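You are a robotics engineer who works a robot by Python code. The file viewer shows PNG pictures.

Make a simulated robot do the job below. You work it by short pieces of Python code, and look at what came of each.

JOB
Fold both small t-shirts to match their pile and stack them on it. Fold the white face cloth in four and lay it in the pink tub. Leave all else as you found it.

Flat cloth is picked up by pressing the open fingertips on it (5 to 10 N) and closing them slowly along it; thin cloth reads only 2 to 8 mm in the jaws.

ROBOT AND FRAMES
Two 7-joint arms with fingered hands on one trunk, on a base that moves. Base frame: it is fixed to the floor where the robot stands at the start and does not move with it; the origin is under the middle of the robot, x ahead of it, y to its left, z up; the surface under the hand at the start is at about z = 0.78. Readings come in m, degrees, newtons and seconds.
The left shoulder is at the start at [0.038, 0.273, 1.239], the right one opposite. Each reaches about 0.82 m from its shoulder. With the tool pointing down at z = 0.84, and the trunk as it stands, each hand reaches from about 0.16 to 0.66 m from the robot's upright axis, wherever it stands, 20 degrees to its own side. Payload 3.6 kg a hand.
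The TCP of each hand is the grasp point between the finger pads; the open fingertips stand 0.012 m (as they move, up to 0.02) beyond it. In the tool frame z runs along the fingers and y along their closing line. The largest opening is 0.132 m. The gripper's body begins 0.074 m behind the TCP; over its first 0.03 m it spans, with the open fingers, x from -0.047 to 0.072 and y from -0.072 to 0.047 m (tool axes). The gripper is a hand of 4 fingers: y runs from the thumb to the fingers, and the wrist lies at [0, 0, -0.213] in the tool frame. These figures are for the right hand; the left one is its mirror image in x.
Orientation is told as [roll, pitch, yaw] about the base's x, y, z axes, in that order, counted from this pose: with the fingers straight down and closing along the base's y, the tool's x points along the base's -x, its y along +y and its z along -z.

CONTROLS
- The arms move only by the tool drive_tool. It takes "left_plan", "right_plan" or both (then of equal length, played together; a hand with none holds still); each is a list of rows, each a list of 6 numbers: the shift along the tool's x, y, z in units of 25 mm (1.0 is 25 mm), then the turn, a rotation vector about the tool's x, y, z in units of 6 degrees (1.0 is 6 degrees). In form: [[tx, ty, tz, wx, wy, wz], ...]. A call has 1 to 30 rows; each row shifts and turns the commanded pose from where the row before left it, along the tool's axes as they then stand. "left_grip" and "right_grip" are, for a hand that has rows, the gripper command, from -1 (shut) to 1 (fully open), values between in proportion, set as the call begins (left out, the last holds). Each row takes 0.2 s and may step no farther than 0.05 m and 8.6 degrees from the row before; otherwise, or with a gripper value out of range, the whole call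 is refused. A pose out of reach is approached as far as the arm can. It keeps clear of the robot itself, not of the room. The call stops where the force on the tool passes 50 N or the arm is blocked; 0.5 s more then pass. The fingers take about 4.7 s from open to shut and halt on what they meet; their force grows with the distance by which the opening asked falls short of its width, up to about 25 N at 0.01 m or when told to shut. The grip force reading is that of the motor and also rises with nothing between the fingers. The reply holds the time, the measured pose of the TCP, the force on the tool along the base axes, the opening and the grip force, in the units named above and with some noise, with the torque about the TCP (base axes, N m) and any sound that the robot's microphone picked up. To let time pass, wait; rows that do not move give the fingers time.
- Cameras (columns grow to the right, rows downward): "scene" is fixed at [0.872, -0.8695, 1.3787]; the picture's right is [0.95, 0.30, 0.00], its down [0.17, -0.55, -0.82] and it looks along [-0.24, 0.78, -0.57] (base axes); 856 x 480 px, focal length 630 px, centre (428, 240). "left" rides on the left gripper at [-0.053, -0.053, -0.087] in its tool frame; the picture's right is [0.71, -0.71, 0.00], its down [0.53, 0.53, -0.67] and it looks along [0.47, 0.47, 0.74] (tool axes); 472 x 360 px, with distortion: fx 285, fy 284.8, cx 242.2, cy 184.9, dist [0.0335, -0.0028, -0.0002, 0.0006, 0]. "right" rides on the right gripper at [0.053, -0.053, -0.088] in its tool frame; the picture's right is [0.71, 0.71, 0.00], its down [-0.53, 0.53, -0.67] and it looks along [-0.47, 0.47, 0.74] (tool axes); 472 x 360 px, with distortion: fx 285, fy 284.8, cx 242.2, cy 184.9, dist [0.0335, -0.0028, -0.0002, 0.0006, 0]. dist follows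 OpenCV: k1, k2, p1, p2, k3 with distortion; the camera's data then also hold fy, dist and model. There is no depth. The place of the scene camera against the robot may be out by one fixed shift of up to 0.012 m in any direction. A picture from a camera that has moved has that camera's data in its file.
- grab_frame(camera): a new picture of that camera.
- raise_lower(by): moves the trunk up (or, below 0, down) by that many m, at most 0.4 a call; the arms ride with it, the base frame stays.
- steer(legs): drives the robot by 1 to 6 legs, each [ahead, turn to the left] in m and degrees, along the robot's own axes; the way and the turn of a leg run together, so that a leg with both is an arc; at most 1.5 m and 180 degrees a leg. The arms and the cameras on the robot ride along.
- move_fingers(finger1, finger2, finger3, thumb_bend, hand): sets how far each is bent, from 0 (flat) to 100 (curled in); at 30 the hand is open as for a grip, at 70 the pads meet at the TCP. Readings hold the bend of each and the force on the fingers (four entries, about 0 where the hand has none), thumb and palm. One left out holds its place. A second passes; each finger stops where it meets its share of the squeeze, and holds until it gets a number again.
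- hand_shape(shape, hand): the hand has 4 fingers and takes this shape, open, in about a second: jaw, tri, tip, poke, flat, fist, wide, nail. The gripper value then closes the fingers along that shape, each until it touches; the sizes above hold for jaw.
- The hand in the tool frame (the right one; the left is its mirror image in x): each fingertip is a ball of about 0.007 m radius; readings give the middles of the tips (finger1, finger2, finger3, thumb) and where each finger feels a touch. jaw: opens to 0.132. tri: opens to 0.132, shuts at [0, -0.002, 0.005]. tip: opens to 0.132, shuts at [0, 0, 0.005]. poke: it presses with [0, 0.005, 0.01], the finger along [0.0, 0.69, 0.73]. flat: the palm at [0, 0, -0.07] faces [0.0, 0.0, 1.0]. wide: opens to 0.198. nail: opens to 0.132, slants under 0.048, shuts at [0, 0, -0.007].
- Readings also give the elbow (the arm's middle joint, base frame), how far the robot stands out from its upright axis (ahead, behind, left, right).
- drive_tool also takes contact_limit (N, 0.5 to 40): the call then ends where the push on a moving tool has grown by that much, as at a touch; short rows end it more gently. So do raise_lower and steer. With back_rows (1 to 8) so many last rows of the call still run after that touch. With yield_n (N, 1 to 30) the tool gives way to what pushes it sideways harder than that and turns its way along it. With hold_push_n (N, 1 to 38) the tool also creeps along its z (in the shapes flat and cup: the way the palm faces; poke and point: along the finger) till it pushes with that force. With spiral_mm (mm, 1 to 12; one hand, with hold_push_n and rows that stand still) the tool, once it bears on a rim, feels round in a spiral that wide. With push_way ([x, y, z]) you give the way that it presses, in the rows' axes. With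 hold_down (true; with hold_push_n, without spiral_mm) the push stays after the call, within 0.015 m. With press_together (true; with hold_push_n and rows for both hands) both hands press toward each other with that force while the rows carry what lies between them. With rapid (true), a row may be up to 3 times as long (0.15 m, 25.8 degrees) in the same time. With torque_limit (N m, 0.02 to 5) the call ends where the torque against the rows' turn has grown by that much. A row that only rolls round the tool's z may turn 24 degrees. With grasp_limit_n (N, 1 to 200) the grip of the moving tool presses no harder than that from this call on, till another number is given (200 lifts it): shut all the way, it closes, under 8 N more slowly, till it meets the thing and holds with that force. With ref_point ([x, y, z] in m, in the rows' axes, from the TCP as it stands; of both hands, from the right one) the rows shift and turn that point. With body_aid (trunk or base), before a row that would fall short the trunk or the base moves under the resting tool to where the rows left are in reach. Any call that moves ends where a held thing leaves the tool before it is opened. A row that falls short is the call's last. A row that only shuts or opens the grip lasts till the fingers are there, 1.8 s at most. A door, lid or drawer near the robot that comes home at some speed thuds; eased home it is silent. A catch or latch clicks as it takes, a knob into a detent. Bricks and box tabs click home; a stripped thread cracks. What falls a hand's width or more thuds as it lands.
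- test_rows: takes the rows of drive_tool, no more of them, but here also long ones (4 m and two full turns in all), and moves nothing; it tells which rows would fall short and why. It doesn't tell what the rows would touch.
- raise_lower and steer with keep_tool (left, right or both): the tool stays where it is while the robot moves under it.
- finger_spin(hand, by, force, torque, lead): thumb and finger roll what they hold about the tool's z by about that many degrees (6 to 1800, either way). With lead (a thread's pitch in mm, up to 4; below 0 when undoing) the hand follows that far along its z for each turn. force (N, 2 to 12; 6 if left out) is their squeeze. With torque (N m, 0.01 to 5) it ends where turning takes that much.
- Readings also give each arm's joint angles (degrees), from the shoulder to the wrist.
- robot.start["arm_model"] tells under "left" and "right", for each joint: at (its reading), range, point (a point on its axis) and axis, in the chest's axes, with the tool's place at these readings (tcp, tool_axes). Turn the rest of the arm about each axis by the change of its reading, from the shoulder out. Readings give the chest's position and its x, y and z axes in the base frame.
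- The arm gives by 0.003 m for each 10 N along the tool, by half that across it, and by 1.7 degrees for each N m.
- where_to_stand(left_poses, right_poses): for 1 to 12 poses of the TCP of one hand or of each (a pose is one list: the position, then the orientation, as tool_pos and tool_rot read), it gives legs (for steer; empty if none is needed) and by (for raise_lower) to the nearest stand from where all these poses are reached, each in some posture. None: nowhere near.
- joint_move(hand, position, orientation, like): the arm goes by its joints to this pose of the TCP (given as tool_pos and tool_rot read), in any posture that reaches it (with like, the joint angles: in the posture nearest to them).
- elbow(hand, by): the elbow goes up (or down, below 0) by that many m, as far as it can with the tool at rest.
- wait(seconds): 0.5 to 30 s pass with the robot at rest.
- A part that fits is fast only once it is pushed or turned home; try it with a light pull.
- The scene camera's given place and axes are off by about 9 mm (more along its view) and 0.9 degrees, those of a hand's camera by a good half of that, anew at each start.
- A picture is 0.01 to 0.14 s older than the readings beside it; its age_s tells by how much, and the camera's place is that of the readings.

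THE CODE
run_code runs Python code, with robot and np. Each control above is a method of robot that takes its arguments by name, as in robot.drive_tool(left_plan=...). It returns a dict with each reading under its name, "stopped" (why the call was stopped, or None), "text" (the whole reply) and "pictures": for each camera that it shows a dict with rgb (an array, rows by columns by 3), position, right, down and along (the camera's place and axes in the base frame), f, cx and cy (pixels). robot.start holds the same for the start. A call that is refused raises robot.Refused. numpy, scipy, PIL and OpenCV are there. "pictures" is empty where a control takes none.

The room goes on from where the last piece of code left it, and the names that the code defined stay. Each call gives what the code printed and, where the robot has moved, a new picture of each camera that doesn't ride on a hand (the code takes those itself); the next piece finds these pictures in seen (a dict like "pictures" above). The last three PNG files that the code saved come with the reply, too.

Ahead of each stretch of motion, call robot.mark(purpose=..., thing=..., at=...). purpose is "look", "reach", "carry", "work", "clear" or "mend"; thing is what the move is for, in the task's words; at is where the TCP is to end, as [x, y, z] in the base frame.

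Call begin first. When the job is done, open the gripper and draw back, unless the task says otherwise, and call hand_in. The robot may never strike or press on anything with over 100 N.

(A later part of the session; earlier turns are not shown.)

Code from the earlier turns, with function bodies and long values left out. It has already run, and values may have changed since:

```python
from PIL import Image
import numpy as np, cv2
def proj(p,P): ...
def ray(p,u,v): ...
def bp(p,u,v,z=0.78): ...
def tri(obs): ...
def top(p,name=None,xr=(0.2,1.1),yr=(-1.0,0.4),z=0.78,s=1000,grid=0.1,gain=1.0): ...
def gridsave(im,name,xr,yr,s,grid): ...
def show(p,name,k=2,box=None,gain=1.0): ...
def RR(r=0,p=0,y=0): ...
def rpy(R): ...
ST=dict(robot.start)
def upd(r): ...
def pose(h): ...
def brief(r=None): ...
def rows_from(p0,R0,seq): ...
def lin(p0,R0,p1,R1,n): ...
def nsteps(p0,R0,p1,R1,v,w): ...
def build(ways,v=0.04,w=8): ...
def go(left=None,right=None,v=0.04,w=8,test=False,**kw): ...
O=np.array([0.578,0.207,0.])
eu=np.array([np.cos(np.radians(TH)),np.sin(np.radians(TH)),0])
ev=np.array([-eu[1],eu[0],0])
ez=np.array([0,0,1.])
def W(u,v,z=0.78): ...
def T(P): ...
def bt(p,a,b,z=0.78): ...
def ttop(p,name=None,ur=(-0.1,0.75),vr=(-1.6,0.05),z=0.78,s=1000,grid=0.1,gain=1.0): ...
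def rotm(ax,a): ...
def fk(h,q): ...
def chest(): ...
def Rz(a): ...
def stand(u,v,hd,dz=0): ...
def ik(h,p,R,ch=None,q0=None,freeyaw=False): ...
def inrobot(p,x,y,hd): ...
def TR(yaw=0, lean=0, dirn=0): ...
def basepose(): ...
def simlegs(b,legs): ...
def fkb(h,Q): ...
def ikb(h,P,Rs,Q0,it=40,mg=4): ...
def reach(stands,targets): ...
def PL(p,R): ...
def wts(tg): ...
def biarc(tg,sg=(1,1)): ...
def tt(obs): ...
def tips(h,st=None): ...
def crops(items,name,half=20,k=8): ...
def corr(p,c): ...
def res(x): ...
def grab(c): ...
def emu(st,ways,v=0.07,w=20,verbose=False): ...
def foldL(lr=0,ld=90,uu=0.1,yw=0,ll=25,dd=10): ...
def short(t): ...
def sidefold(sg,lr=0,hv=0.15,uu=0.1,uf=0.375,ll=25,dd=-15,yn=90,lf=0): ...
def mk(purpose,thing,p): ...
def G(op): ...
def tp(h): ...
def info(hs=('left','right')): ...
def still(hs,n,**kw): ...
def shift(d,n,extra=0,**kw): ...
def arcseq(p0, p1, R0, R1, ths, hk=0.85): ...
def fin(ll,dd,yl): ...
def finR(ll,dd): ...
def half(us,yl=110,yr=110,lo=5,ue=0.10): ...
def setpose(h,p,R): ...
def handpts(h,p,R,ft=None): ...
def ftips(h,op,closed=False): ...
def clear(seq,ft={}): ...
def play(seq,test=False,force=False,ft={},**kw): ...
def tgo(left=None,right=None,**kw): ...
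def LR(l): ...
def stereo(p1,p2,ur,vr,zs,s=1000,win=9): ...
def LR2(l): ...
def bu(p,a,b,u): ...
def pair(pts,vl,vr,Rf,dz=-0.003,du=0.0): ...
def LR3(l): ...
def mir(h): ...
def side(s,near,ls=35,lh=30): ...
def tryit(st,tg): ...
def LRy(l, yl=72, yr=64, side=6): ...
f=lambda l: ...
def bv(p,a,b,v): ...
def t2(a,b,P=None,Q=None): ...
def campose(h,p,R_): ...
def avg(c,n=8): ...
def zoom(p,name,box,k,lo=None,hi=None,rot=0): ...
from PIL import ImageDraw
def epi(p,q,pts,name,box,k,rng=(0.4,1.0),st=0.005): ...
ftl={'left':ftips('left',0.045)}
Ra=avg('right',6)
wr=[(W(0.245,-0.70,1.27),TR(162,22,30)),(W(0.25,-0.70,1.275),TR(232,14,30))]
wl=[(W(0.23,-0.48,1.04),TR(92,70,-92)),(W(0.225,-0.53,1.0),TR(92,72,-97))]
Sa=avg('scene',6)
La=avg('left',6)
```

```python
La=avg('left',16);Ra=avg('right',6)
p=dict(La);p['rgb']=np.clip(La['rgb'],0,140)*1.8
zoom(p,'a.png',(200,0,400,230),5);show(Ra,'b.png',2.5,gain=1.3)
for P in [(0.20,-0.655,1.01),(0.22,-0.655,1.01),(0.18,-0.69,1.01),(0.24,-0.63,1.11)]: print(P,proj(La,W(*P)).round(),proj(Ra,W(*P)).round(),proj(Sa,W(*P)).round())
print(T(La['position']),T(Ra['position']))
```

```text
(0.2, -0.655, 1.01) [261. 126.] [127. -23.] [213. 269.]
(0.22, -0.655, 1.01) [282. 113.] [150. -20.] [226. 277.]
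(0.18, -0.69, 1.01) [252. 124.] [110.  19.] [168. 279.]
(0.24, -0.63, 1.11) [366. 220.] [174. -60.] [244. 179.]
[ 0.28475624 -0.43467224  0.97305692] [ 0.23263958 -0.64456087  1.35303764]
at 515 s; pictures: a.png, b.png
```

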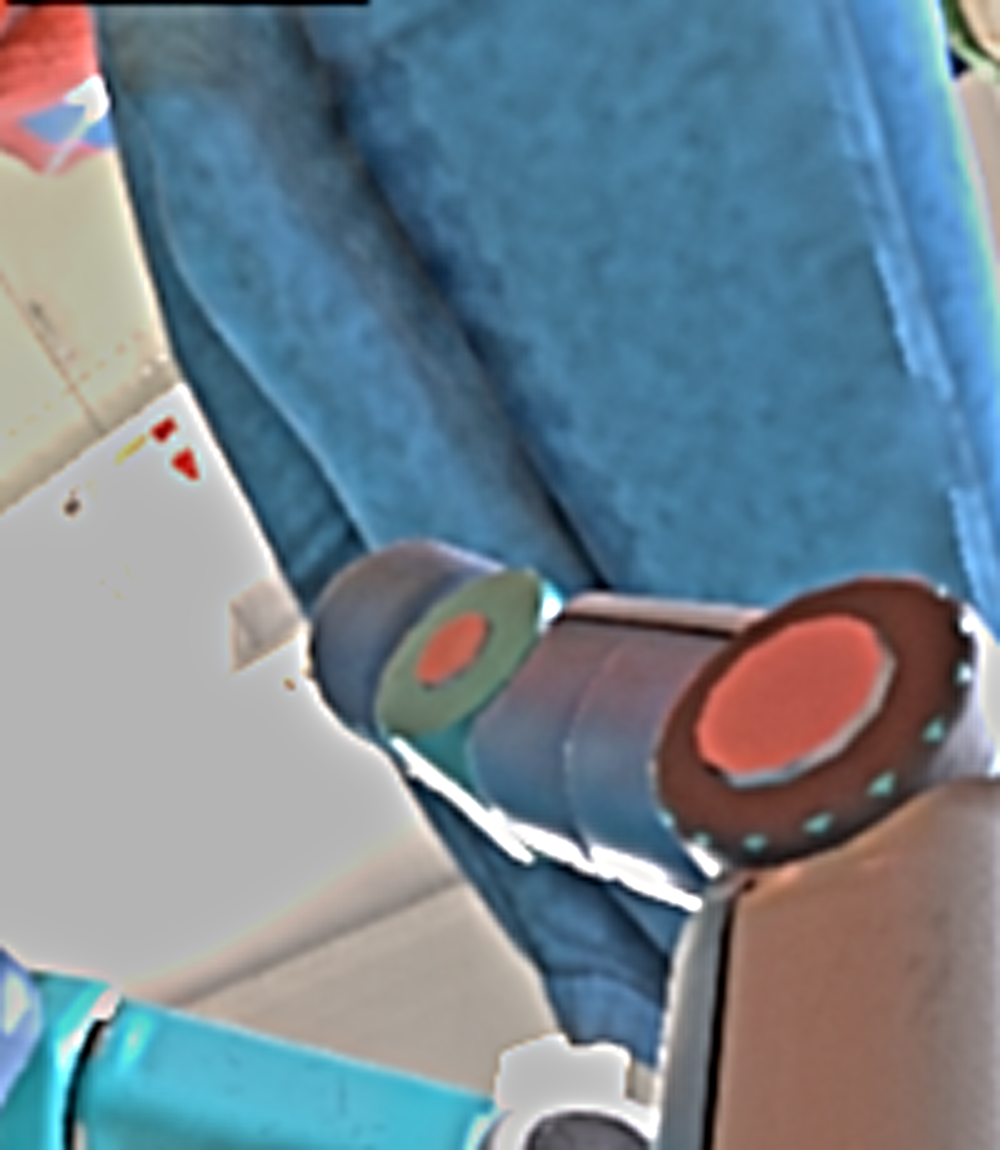

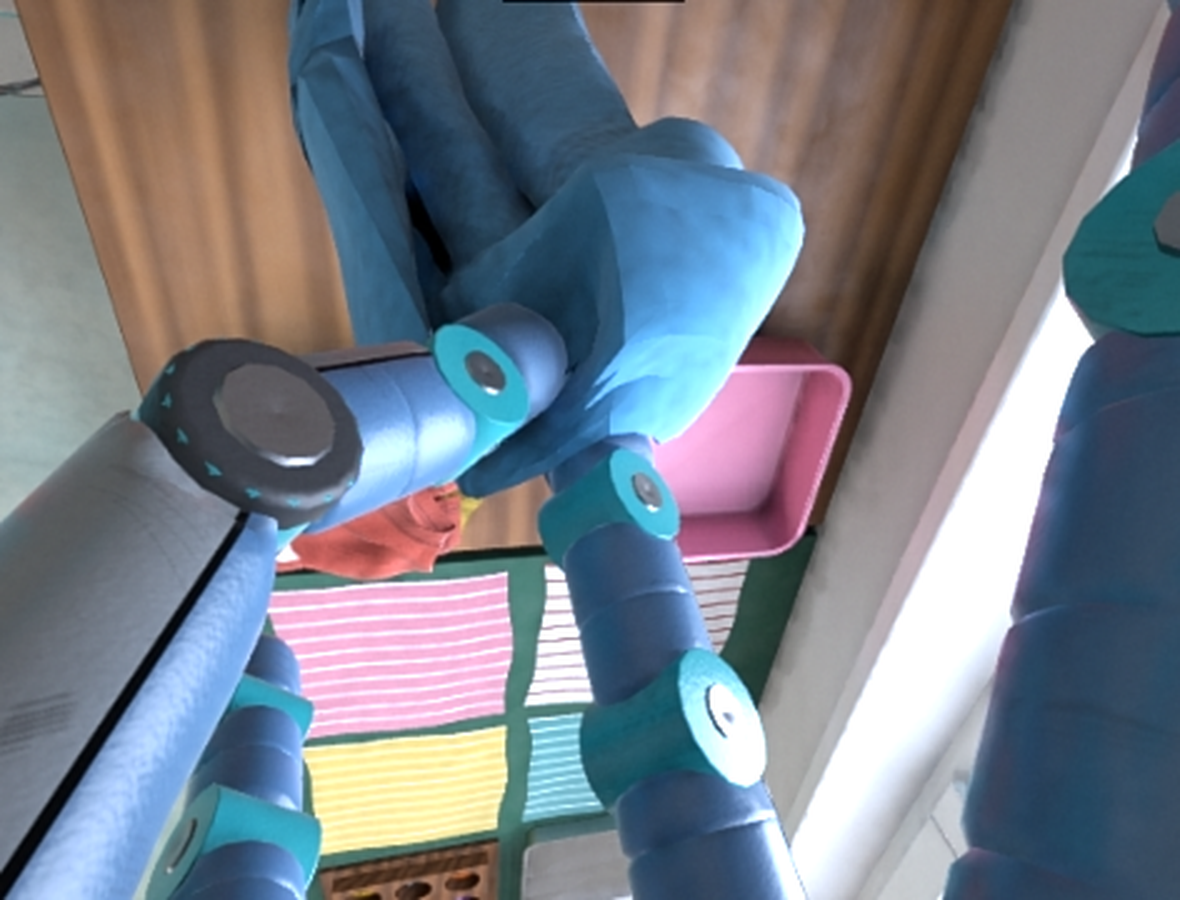

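```python
La0=La;Ra0=Ra
print(tt([(La,315,208),(Ra,120,25)]),tt([(La,310,195),(Ra,121,30)]))
for v in (-0.63,-0.65,-0.67,-0.69): X=bv(La,259,117,v);print(X,np.linalg.norm(X-tp('right')).round(3))
r=tgo(left=[(W(0.19,-0.585,1.0),TR(92,74,-85))],v=0.02,w=6,ft=ftl,left_grip=G(0.034));info(['left'])
La=avg('left',16)
p=dict(La);p['rgb']=np.clip(La['rgb'],0,140)*1.8
zoom(p,'a.png',(150,0,420,260),4);show(La,'b.png',2.5,gain=1.5)
```

```text
(array([ 0.197, -0.678,  1.111]), [[np.float64(4.1), np.float64(-2.8)], [np.float64(-7.4), np.float64(-3.8)]]) (array([ 0.197, -0.683,  1.099]), [[np.float64(3.1), np.float64(-2.2)], [np.float64(-5.4), np.float64(-2.6)]])
[ 0.212 -0.63   1.   ] 0.286
[ 0.204 -0.65   1.002] 0.281
[ 0.197 -0.67   1.005] 0.276
[ 0.189 -0.69   1.008] 0.274
clear hands 0.189 lowL 0.904 lowR 1.248 wall 0.264 back 0.378
left [ 0.1896 -0.5848  1.0004] F [-0.4, 0.9, 0.1] gap 0.0333 gf 0.1 ff [0.0, 0.0, 0.0, 0.0, 0.0, 0.0] j [ 59  61 -58 111 -43  32  26]
at 517 s; pictures: scene, a.png, b.png
```

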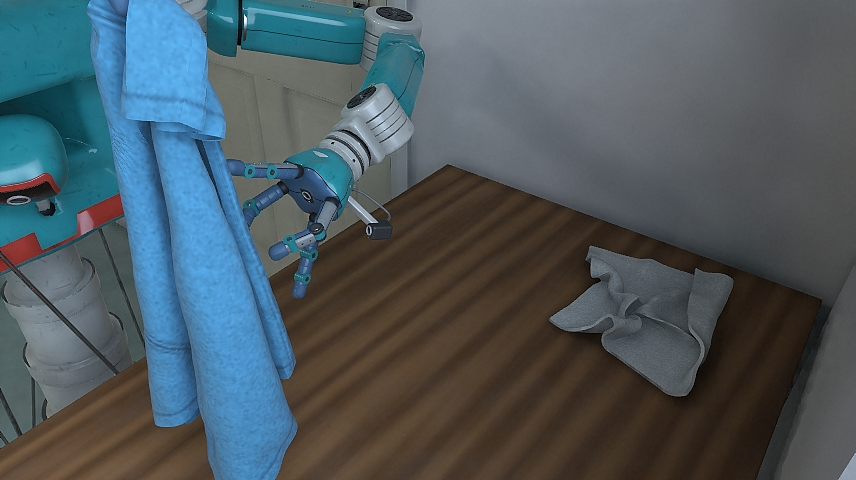

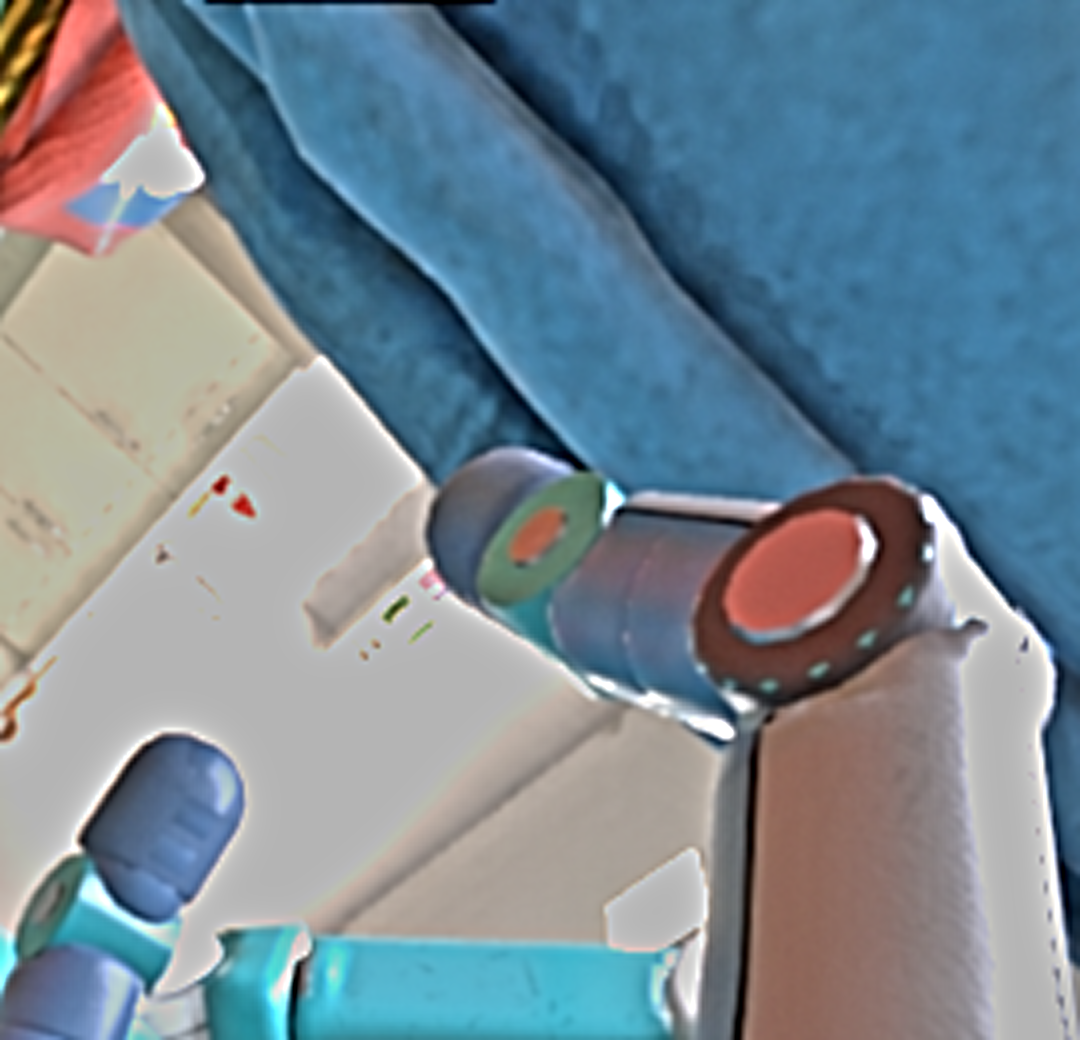

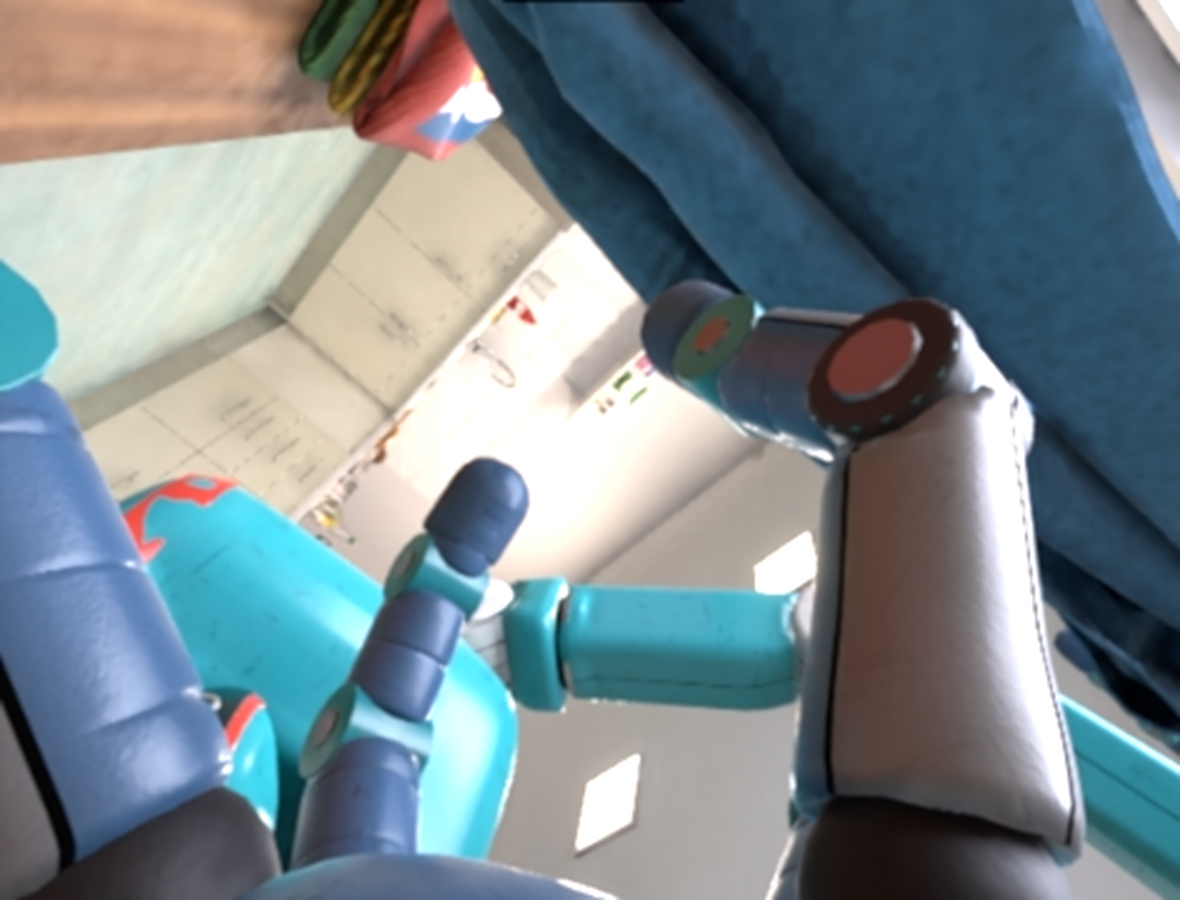

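```python
print('kink light',tt([(La0,235,53),(La,225,38)]))
print('armhole',tt([(La0,265,110),(La,268,103)]))
print('sil',tt([(La0,259,117),(La,257,120)]))
def epi2(p,q,pts,name,box,k,rng,st=0.005,lab=20):
    qq=dict(q);qq['rgb']=np.clip(q['rgb'],0,110)*2.3
    zoom(qq,name,box,k);I=Image.open(name);D=ImageDraw.Draw(I)
    for j,(a,b) in enumerate(pts):
        o=np.array(p['position']);d=ray(p,a,b);d=d/np.linalg.norm(d)
        for t in np.arange(rng[0],rng[1],st):
            x,y=proj(q,o+t*d)
            if not np.isfinite(x): continue
            x=(x-box[0]+0.5)*k;y=(y-box[1]+0.5)*k
            D.ellipse([x-1.5,y-1.5,x+1.5,y+1.5],fill=['red','yellow','lime','magenta','white'][j%5])
            if round(t*1000)%lab==0: D.text((x+3,y+3),'%.3f'%T(o+t*d)[1],fill='white')
    I.save(name)
epi2(La0,La,[(235,53),(265,110),(257,113),(272,107),(300,90)],'a.png',(170,0,350,150),7,(0.16,0.34))
p=dict(La0);p['rgb']=np.clip(La0['rgb'],0,110)*2.3
zoom(p,'b.png',(200,0,350,150),7)
Ra=avg('right',10);zoom(Ra,'c.png',(90,0,260,150),7)
```

```text
kink light (array([ 0.217, -0.644,  0.956]), [[np.float64(1.1), np.float64(0.9)], [np.float64(-1.7), np.float64(-1.0)]])
armhole (array([ 0.208, -0.658,  0.999]), [[np.float64(-1.8), np.float64(-2.2)], [np.float64(2.9), np.float64(2.4)]])
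sil (array([ 0.188, -0.693,  1.006]), [[np.float64(-1.6), np.float64(-2.0)], [np.float64(2.5), np.float64(2.0)]])
at 517 s; pictures: a.png, b.png, c.png
```

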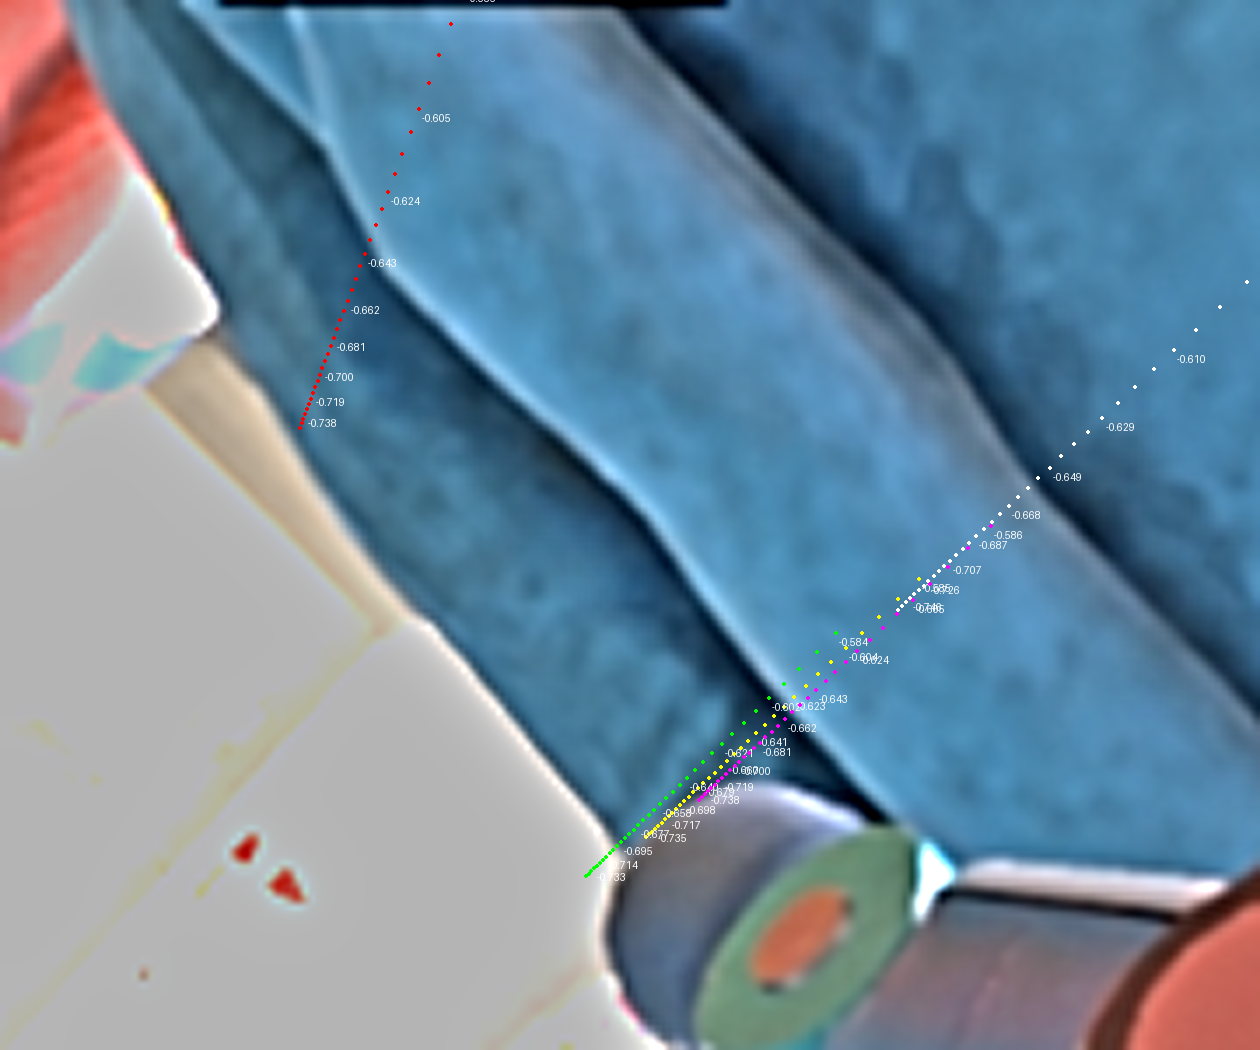

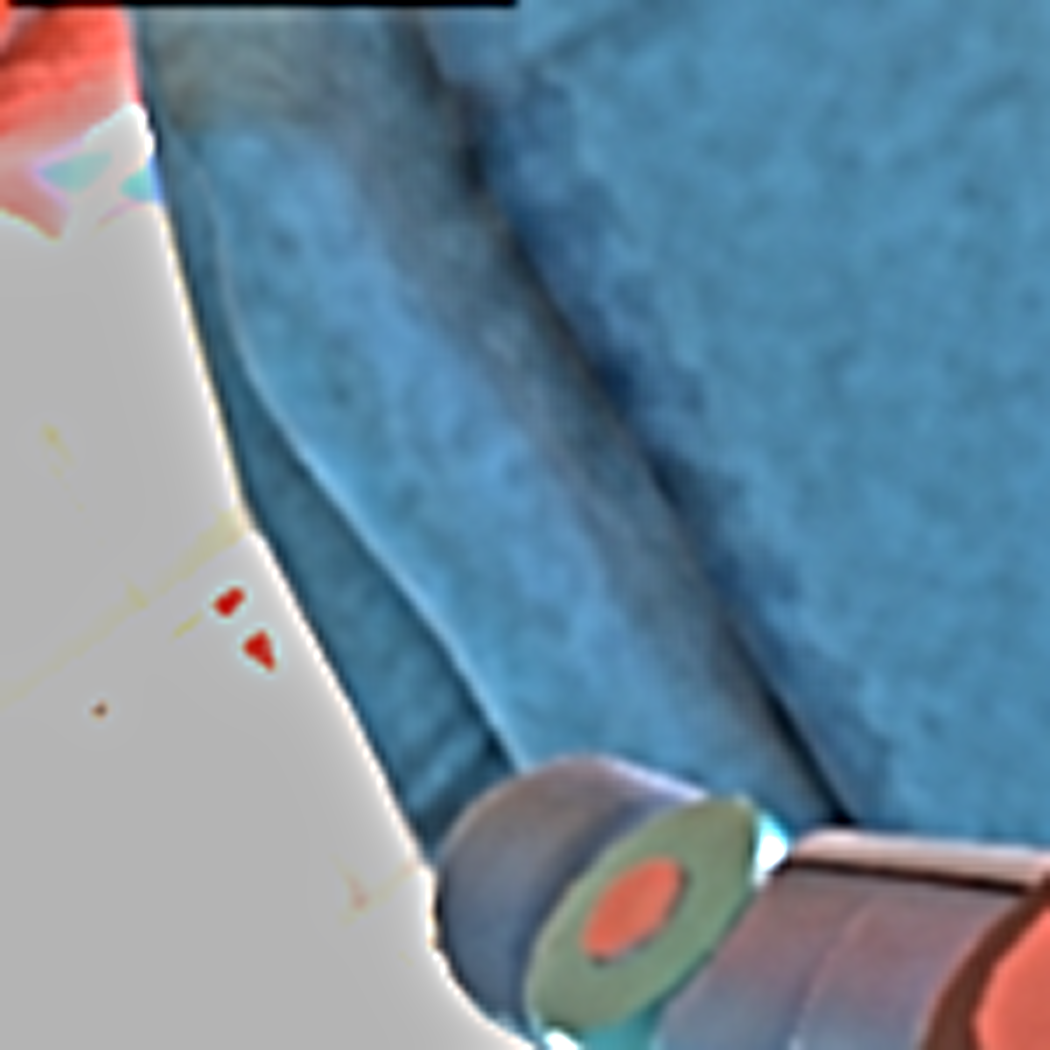

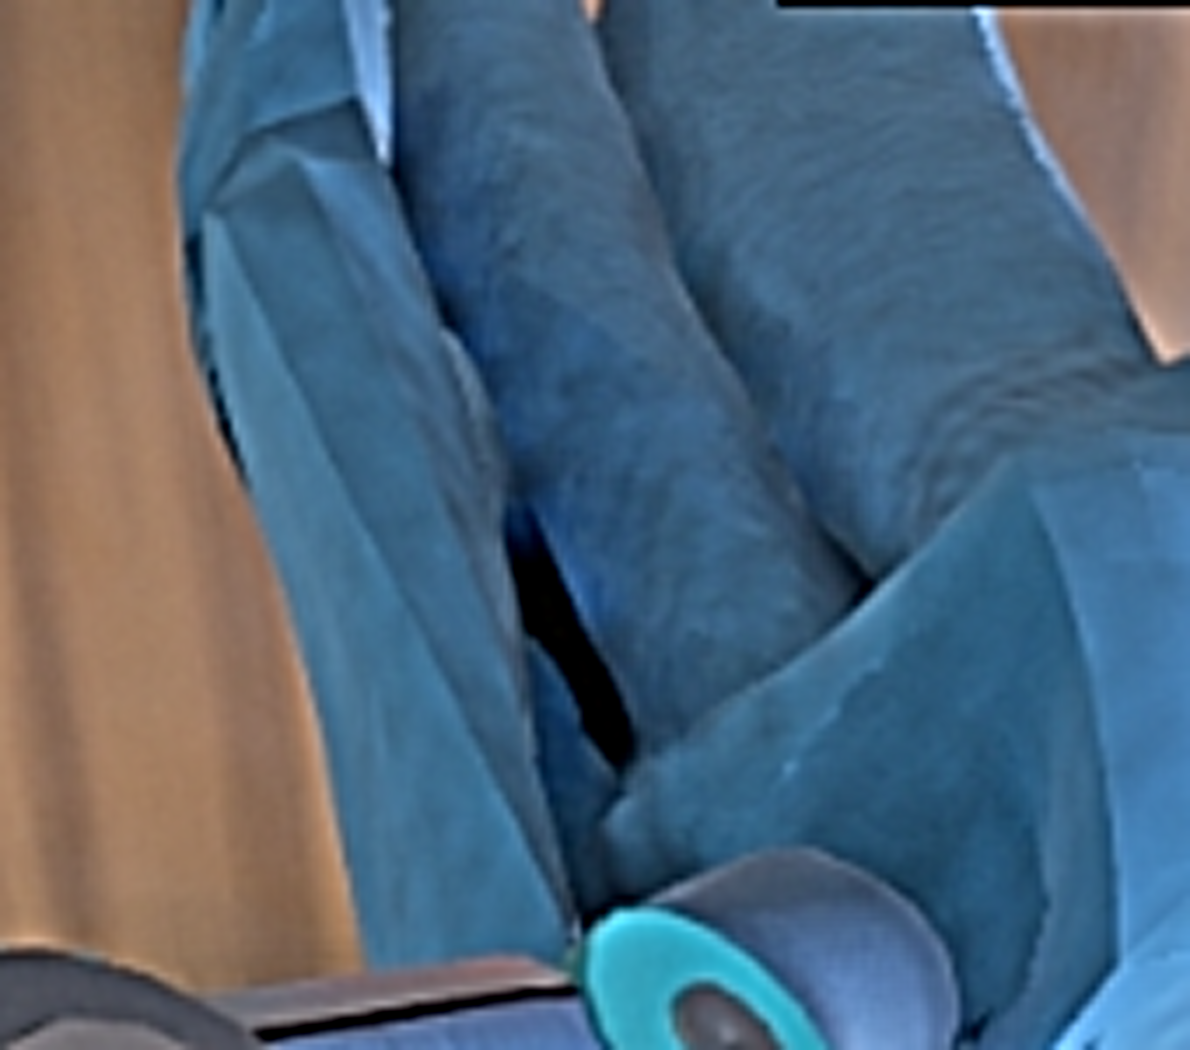

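```python
La1=La
r=tgo(left=[(W(0.155,-0.612,1.008),TR(92,76,-58))],v=0.02,w=6,ft=ftl);info(['left']);print(T(ST['left_elbow']))
La=avg('left',16)
p=dict(La);p['rgb']=np.clip(La['rgb'],0,140)*1.8
zoom(p,'a.png',(120,0,420,260),4);show(La,'b.png',2.5,gain=1.5)
for P in [(0.188,-0.693,1.006),(0.212,-0.655,1.0),(0.217,-0.644,0.956),(0.197,-0.683,1.099)]: print(P,proj(La,W(*P)).round())
```

```text
clear hands 0.189 lowL 0.905 lowR 1.248 wall 0.315 back 0.383
left [ 0.1556 -0.6117  1.0075] F [-0.2, 1.2, 0.0] gap 0.0333 gf 0.0 ff [0.1, 0.1, 0.0, 0.0, 0.0, 0.0] j [ 109   60 -121  138  -37  -39   16]
[ 0.02467294 -0.21466294  1.2459    ]
(0.188, -0.693, 1.006) [257. 120.]
(0.212, -0.655, 1.0) [261.  64.]
(0.217, -0.644, 0.956) [179.  16.]
(0.197, -0.683, 1.099) [403. 155.]
at 520 s; pictures: scene, a.png, b.png
```

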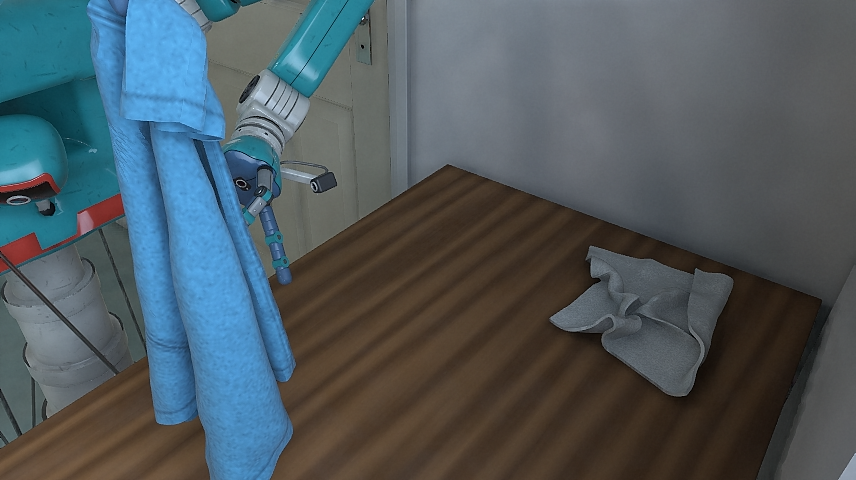

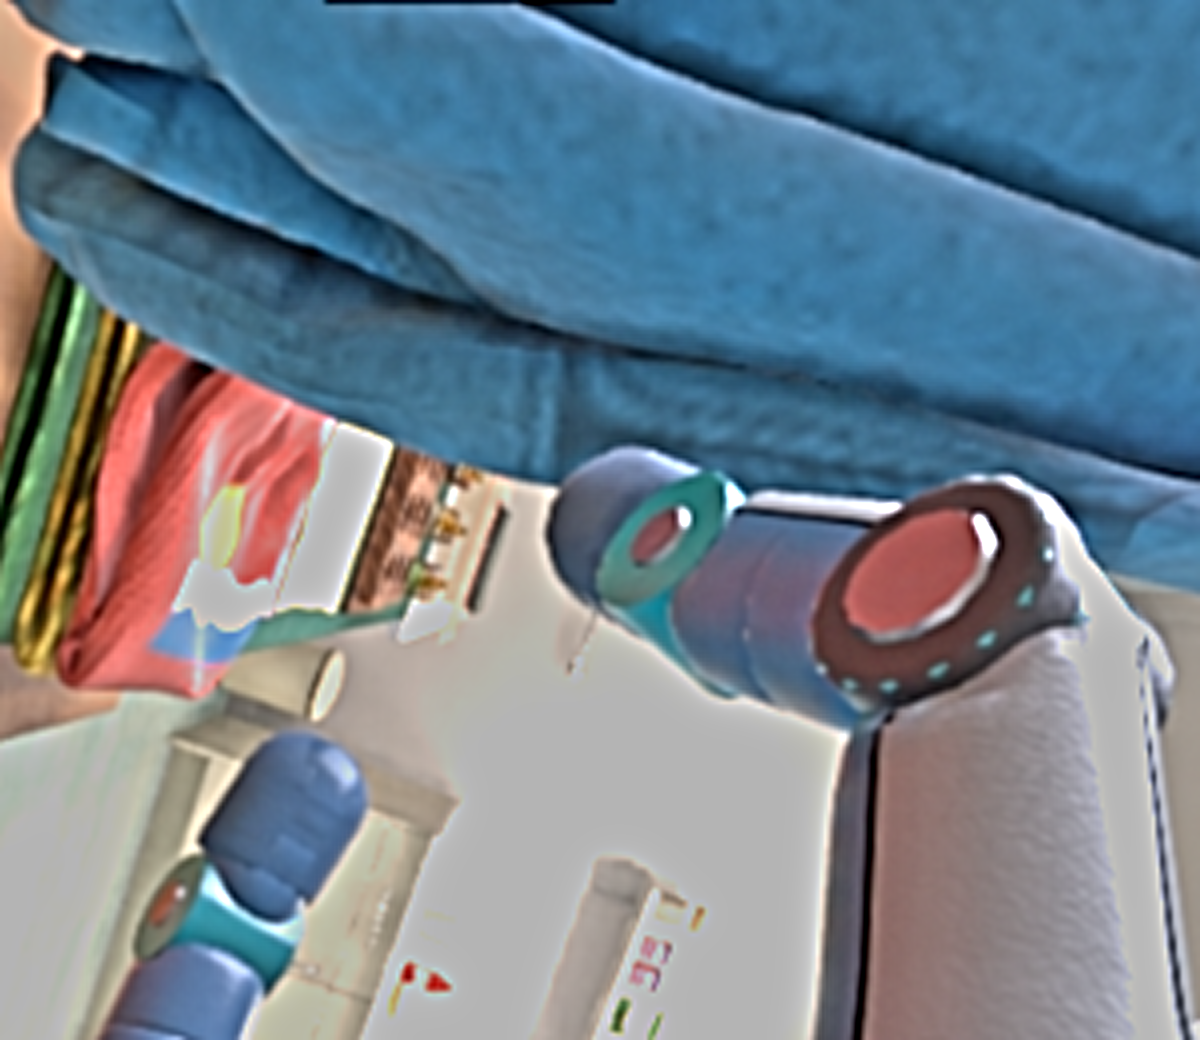

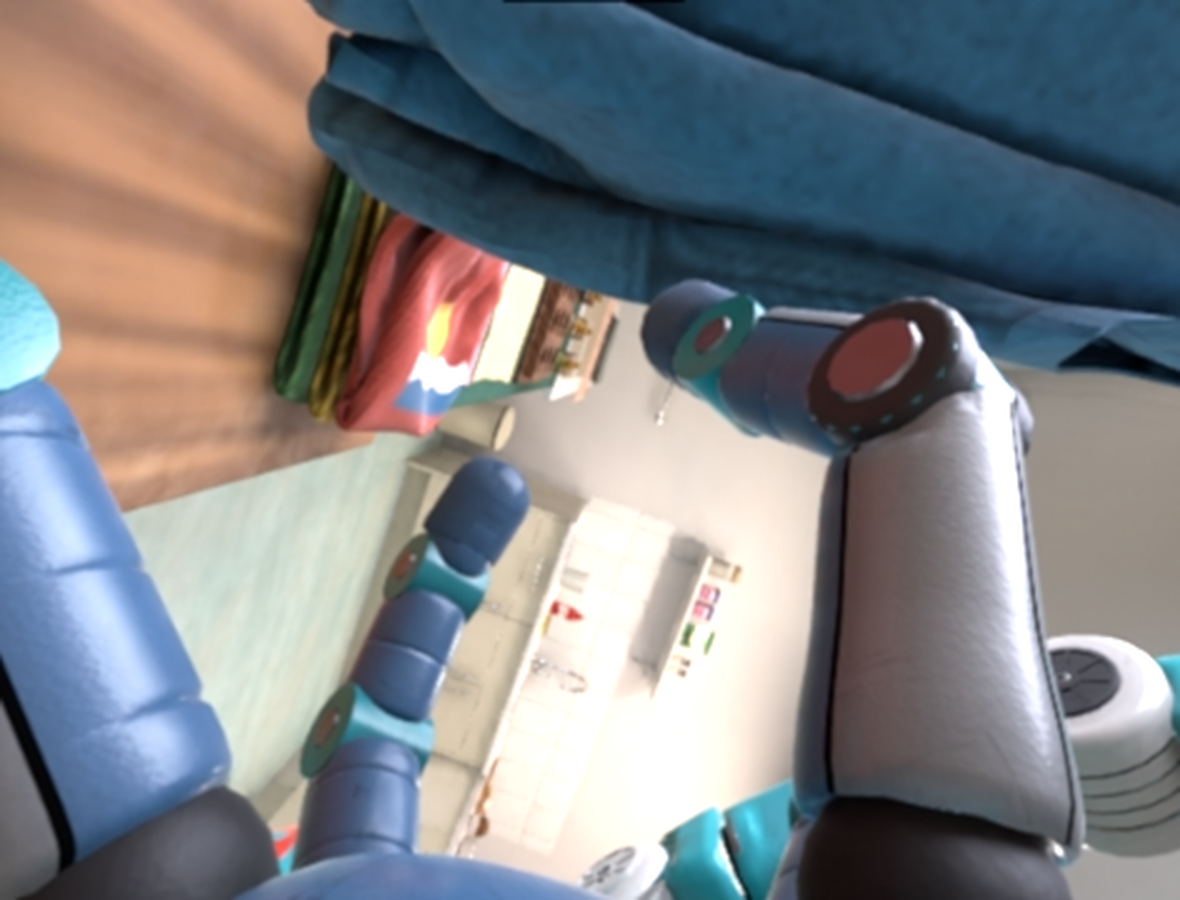

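```python
La2=La
print([T(p['position']).round(3) for p in (La0,La1,La2)])
print('inner',tt([(La0,271,104),(La1,273,99),(La2,261,86)]))
print('sil',tt([(La0,258,113),(La1,256,117),(La2,257,120)]))
def rect(p,name,ur,zr,v,s=5000,g=2.3):
    # picture laid on the plane v=const, seen from +v (u grows to the left)
    us=ur[1]-np.arange(int((ur[1]-ur[0])*s))/s;zs=zr[1]-np.arange(int((zr[1]-zr[0])*s))/s
    Z,U=np.meshgrid(zs,us,indexing='ij');P=O+U[...,None]*eu+v*ev+Z[...,None]*ez
    uv=np.nan_to_num(proj(p,P),nan=-100).astype(np.float32)
    im=cv2.remap(p['rgb'].astype(np.float32),uv[...,0],uv[...,1],cv2.INTER_CUBIC)
    im=np.clip(im*g,0,255);im=im+(im-cv2.GaussianBlur(im,(0,0),8))*1.0
    return np.clip(im,0,255).astype(np.uint8)
ims=[rect(p,None,(0.16,0.27),(0.88,1.18),-0.68,4000,2.0) for p in (La0,La1,La2)]
Image.fromarray(np.hstack(ims)).save('a.png')
```

```text
[array([ 0.285, -0.435,  0.973]), array([ 0.239, -0.483,  0.979]), array([ 0.171, -0.498,  1.015])]
inner (array([ 0.207, -0.684,  1.002]), [[np.float64(-0.7), np.float64(-1.5)], [np.float64(1.3), np.float64(1.9)], [np.float64(-0.1), np.float64(-0.2)]])
sil (array([ 0.188, -0.698,  1.004]), [[np.float64(-0.3), np.float64(-1.0)], [np.float64(2.5), np.float64(1.8)], [np.float64(-2.2), np.float64(0.1)]])
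at 520 s; pictures: a.png
```

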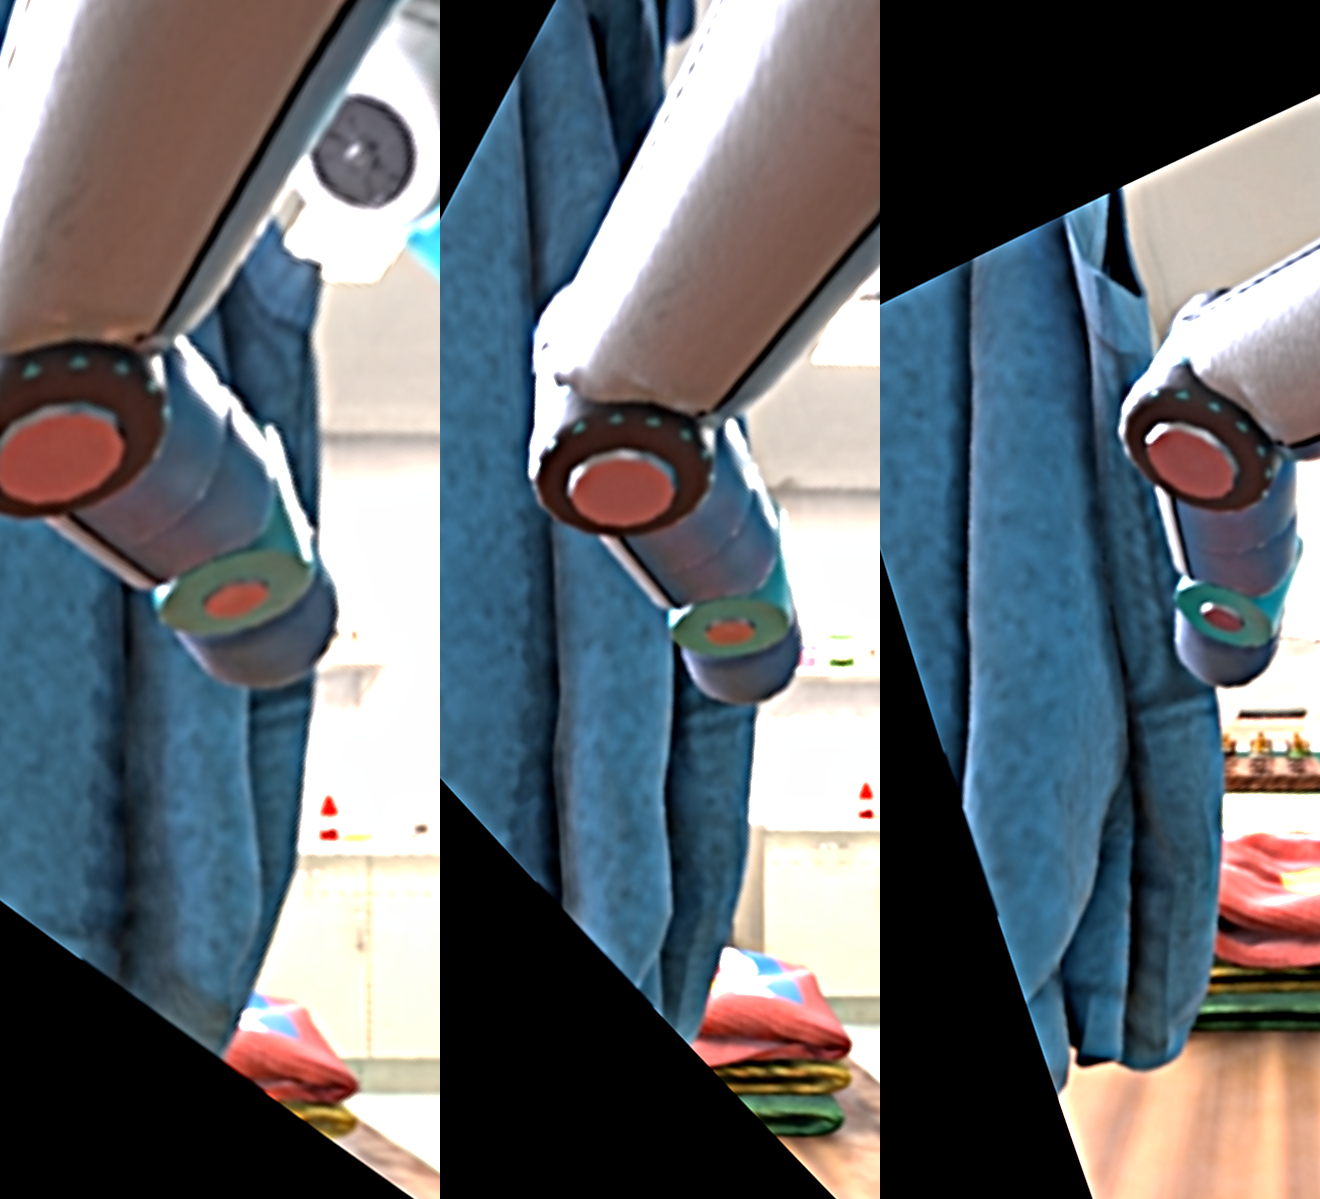

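```python
mk('reach','blue t-shirt',W(0.235,-0.65,1.005))
wr=[(W(0.25,-0.70,1.275),TR(162,14,-40))]
wl=[(W(0.205,-0.575,1.0),TR(112,76,-68))]
r=tgo(left=wl,right=wr,v=0.03,w=6,ft=ftl);info()
r=upd(robot.wait(seconds=0.6))
La=avg('left',12);Sa=avg('scene',6)
p=dict(La);p['rgb']=np.clip(La['rgb'],0,140)*1.8
zoom(p,'a.png',(120,0,420,260),4);show(La,'b.png',2.5,gain=1.5)
for P in [(0.231,-0.641,1.004)]: print(P,proj(La,W(*P)).round(),proj(Sa,W(*P)).round())
```

```text
clear hands 0.173 lowL 0.903 lowR 1.248 wall 0.315 back 0.350
left [ 0.2053 -0.5756  1.0002] F [-0.5, 0.4, 0.0] gap 0.0333 gf 0.1 ff [0.0, 0.0, 0.0, 0.0, 0.0, 0.0] j [ 65  67 -69 121 -69   7  60]
right [ 0.2499 -0.7007  1.2751] F [-1.5, -0.2, -1.3] gap 0.0 gf 24.8 ff [0.1, 0.0, 0.0, 0.0, 0.1, 0.0] j [135  20 -86  34 -69 115 -28]
(0.231, -0.641, 1.004) [258. 125.] [247. 279.]
at 524 s; pictures: scene, a.png, b.png
```

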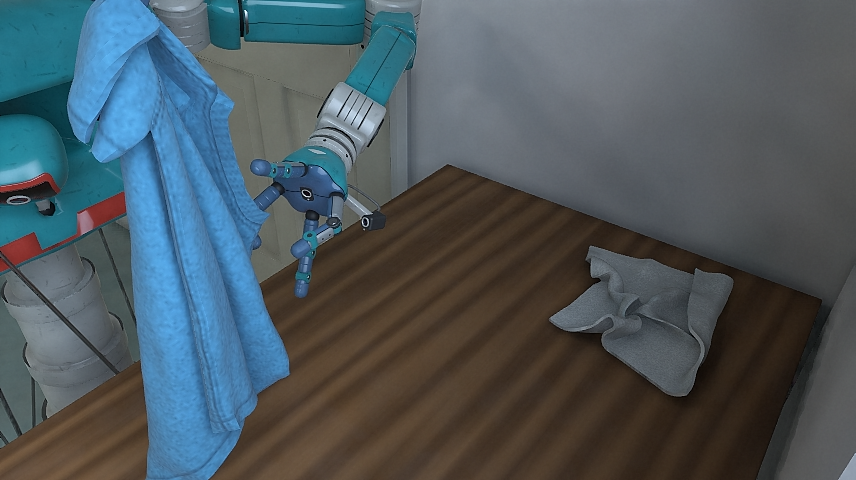

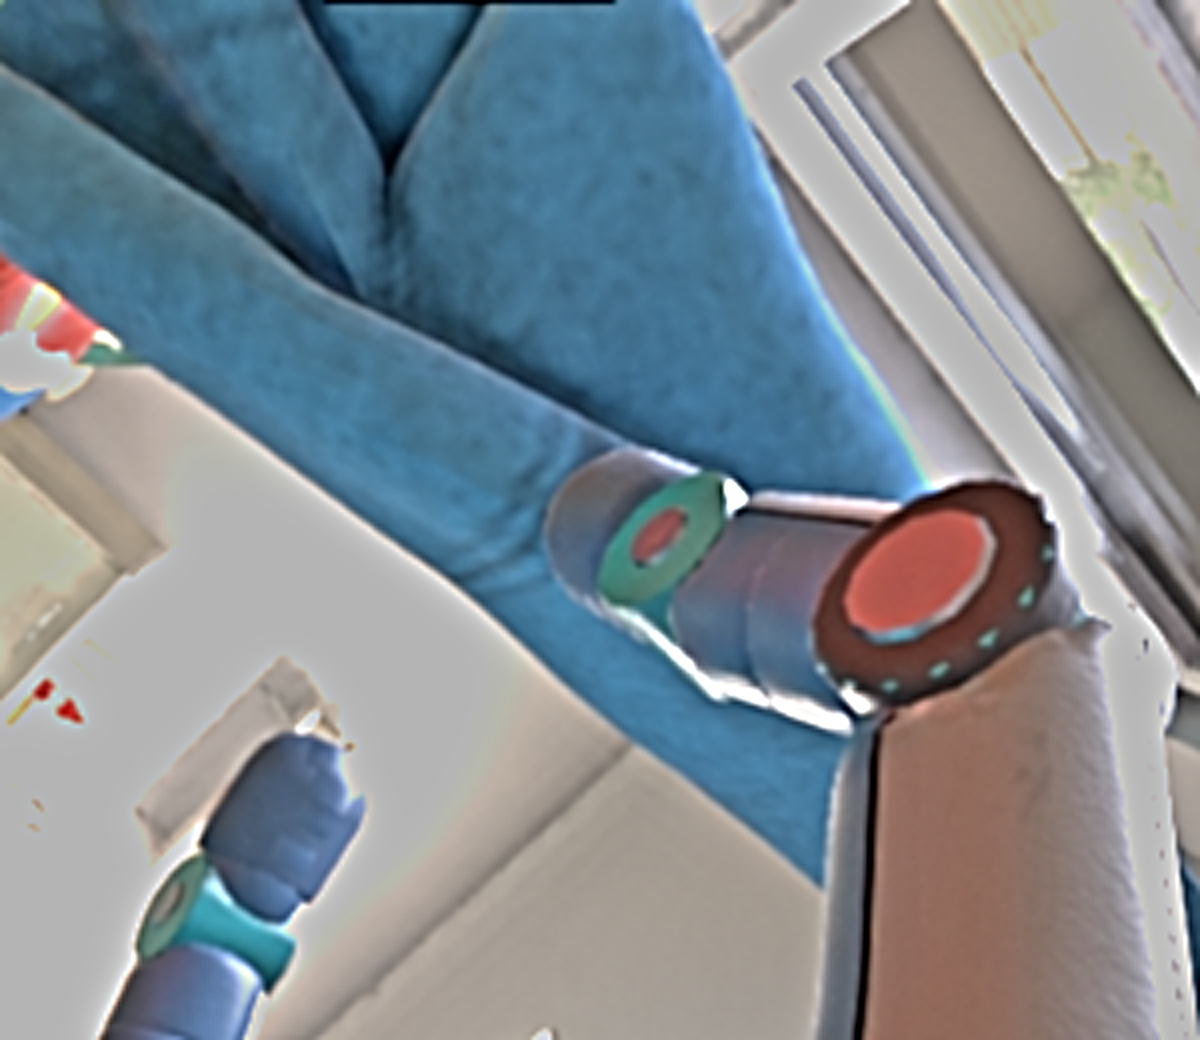

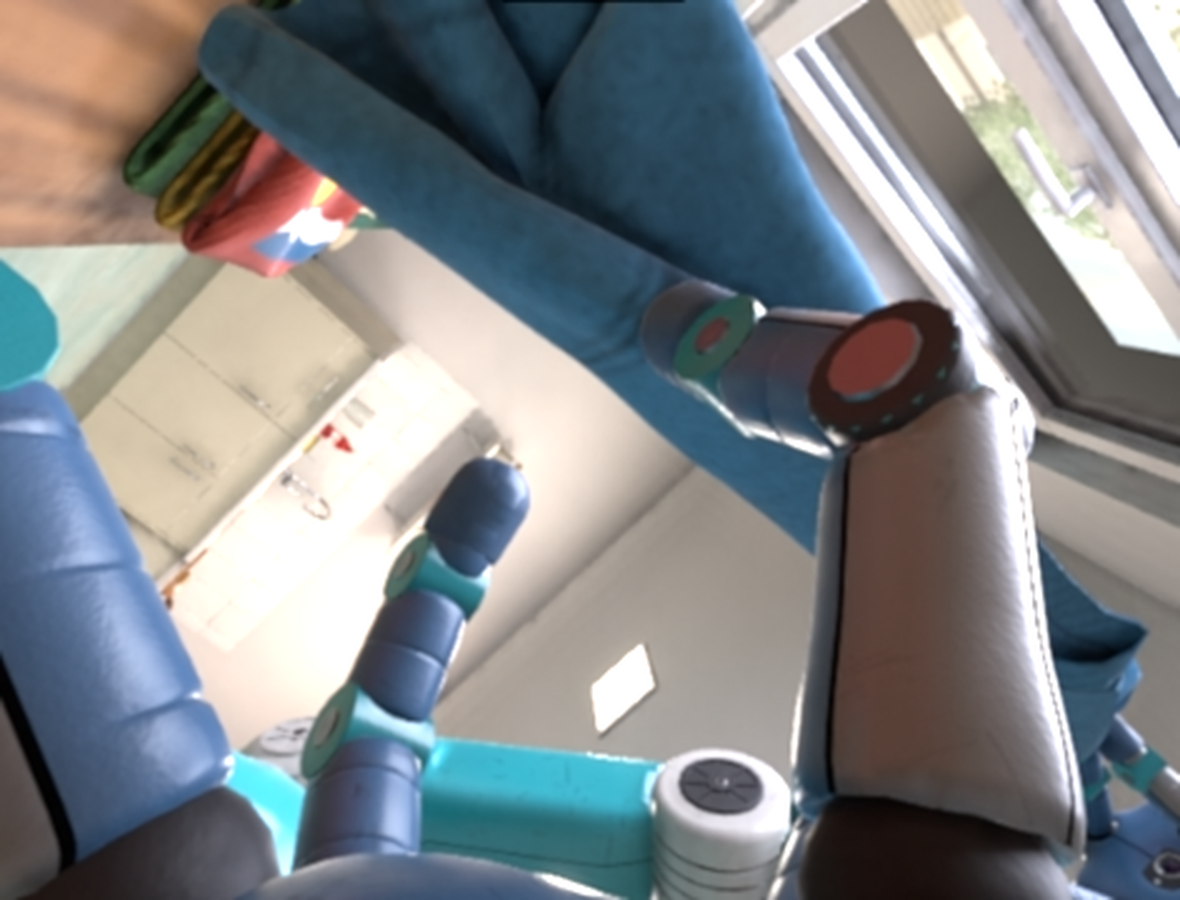

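```python
La3=La
print(tt([(Sa,268,215),(La,457,253)]))
for v in (-0.62,-0.64,-0.66): print(bv(La,266,108,v),bv(La,235,146,v))
r=tgo(left=[(W(0.245,-0.598,1.003),TR(80,78,-100))],v=0.02,w=6,ft=ftl,left_grip=G(0.03));info(['left'])
La=avg('left',12);Sa=avg('scene',6)
epi2(La3,La,[(266,108),(235,146),(217,43)],'a.png',(130,0,380,220),5,(0.12,0.26),lab=10);show(La,'b.png',2.5,gain=1.5)
```

```text
(array([ 0.254, -0.6  ,  1.091]), [[np.float64(16.9), np.float64(-25.4)], [np.float64(-49.7), np.float64(-36.2)]])
[ 0.239 -0.62   0.997] [ 0.213 -0.62   1.   ]
[ 0.241 -0.64   1.   ] [ 0.212 -0.64   1.003]
[ 0.243 -0.66   1.003] [ 0.211 -0.66   1.007]
clear hands 0.171 lowL 0.903 lowR 1.248 wall 0.311 back 0.341
left [ 0.245  -0.5981  1.0032] F [-0.4, 0.8, -0.1] gap 0.0294 gf 0.0 ff [0.1, 0.0, 0.1, 0.0, 0.0, 0.0] j [ 59  40 -44  79 -43  65  17]
at 526 s; pictures: scene, a.png, b.png
```

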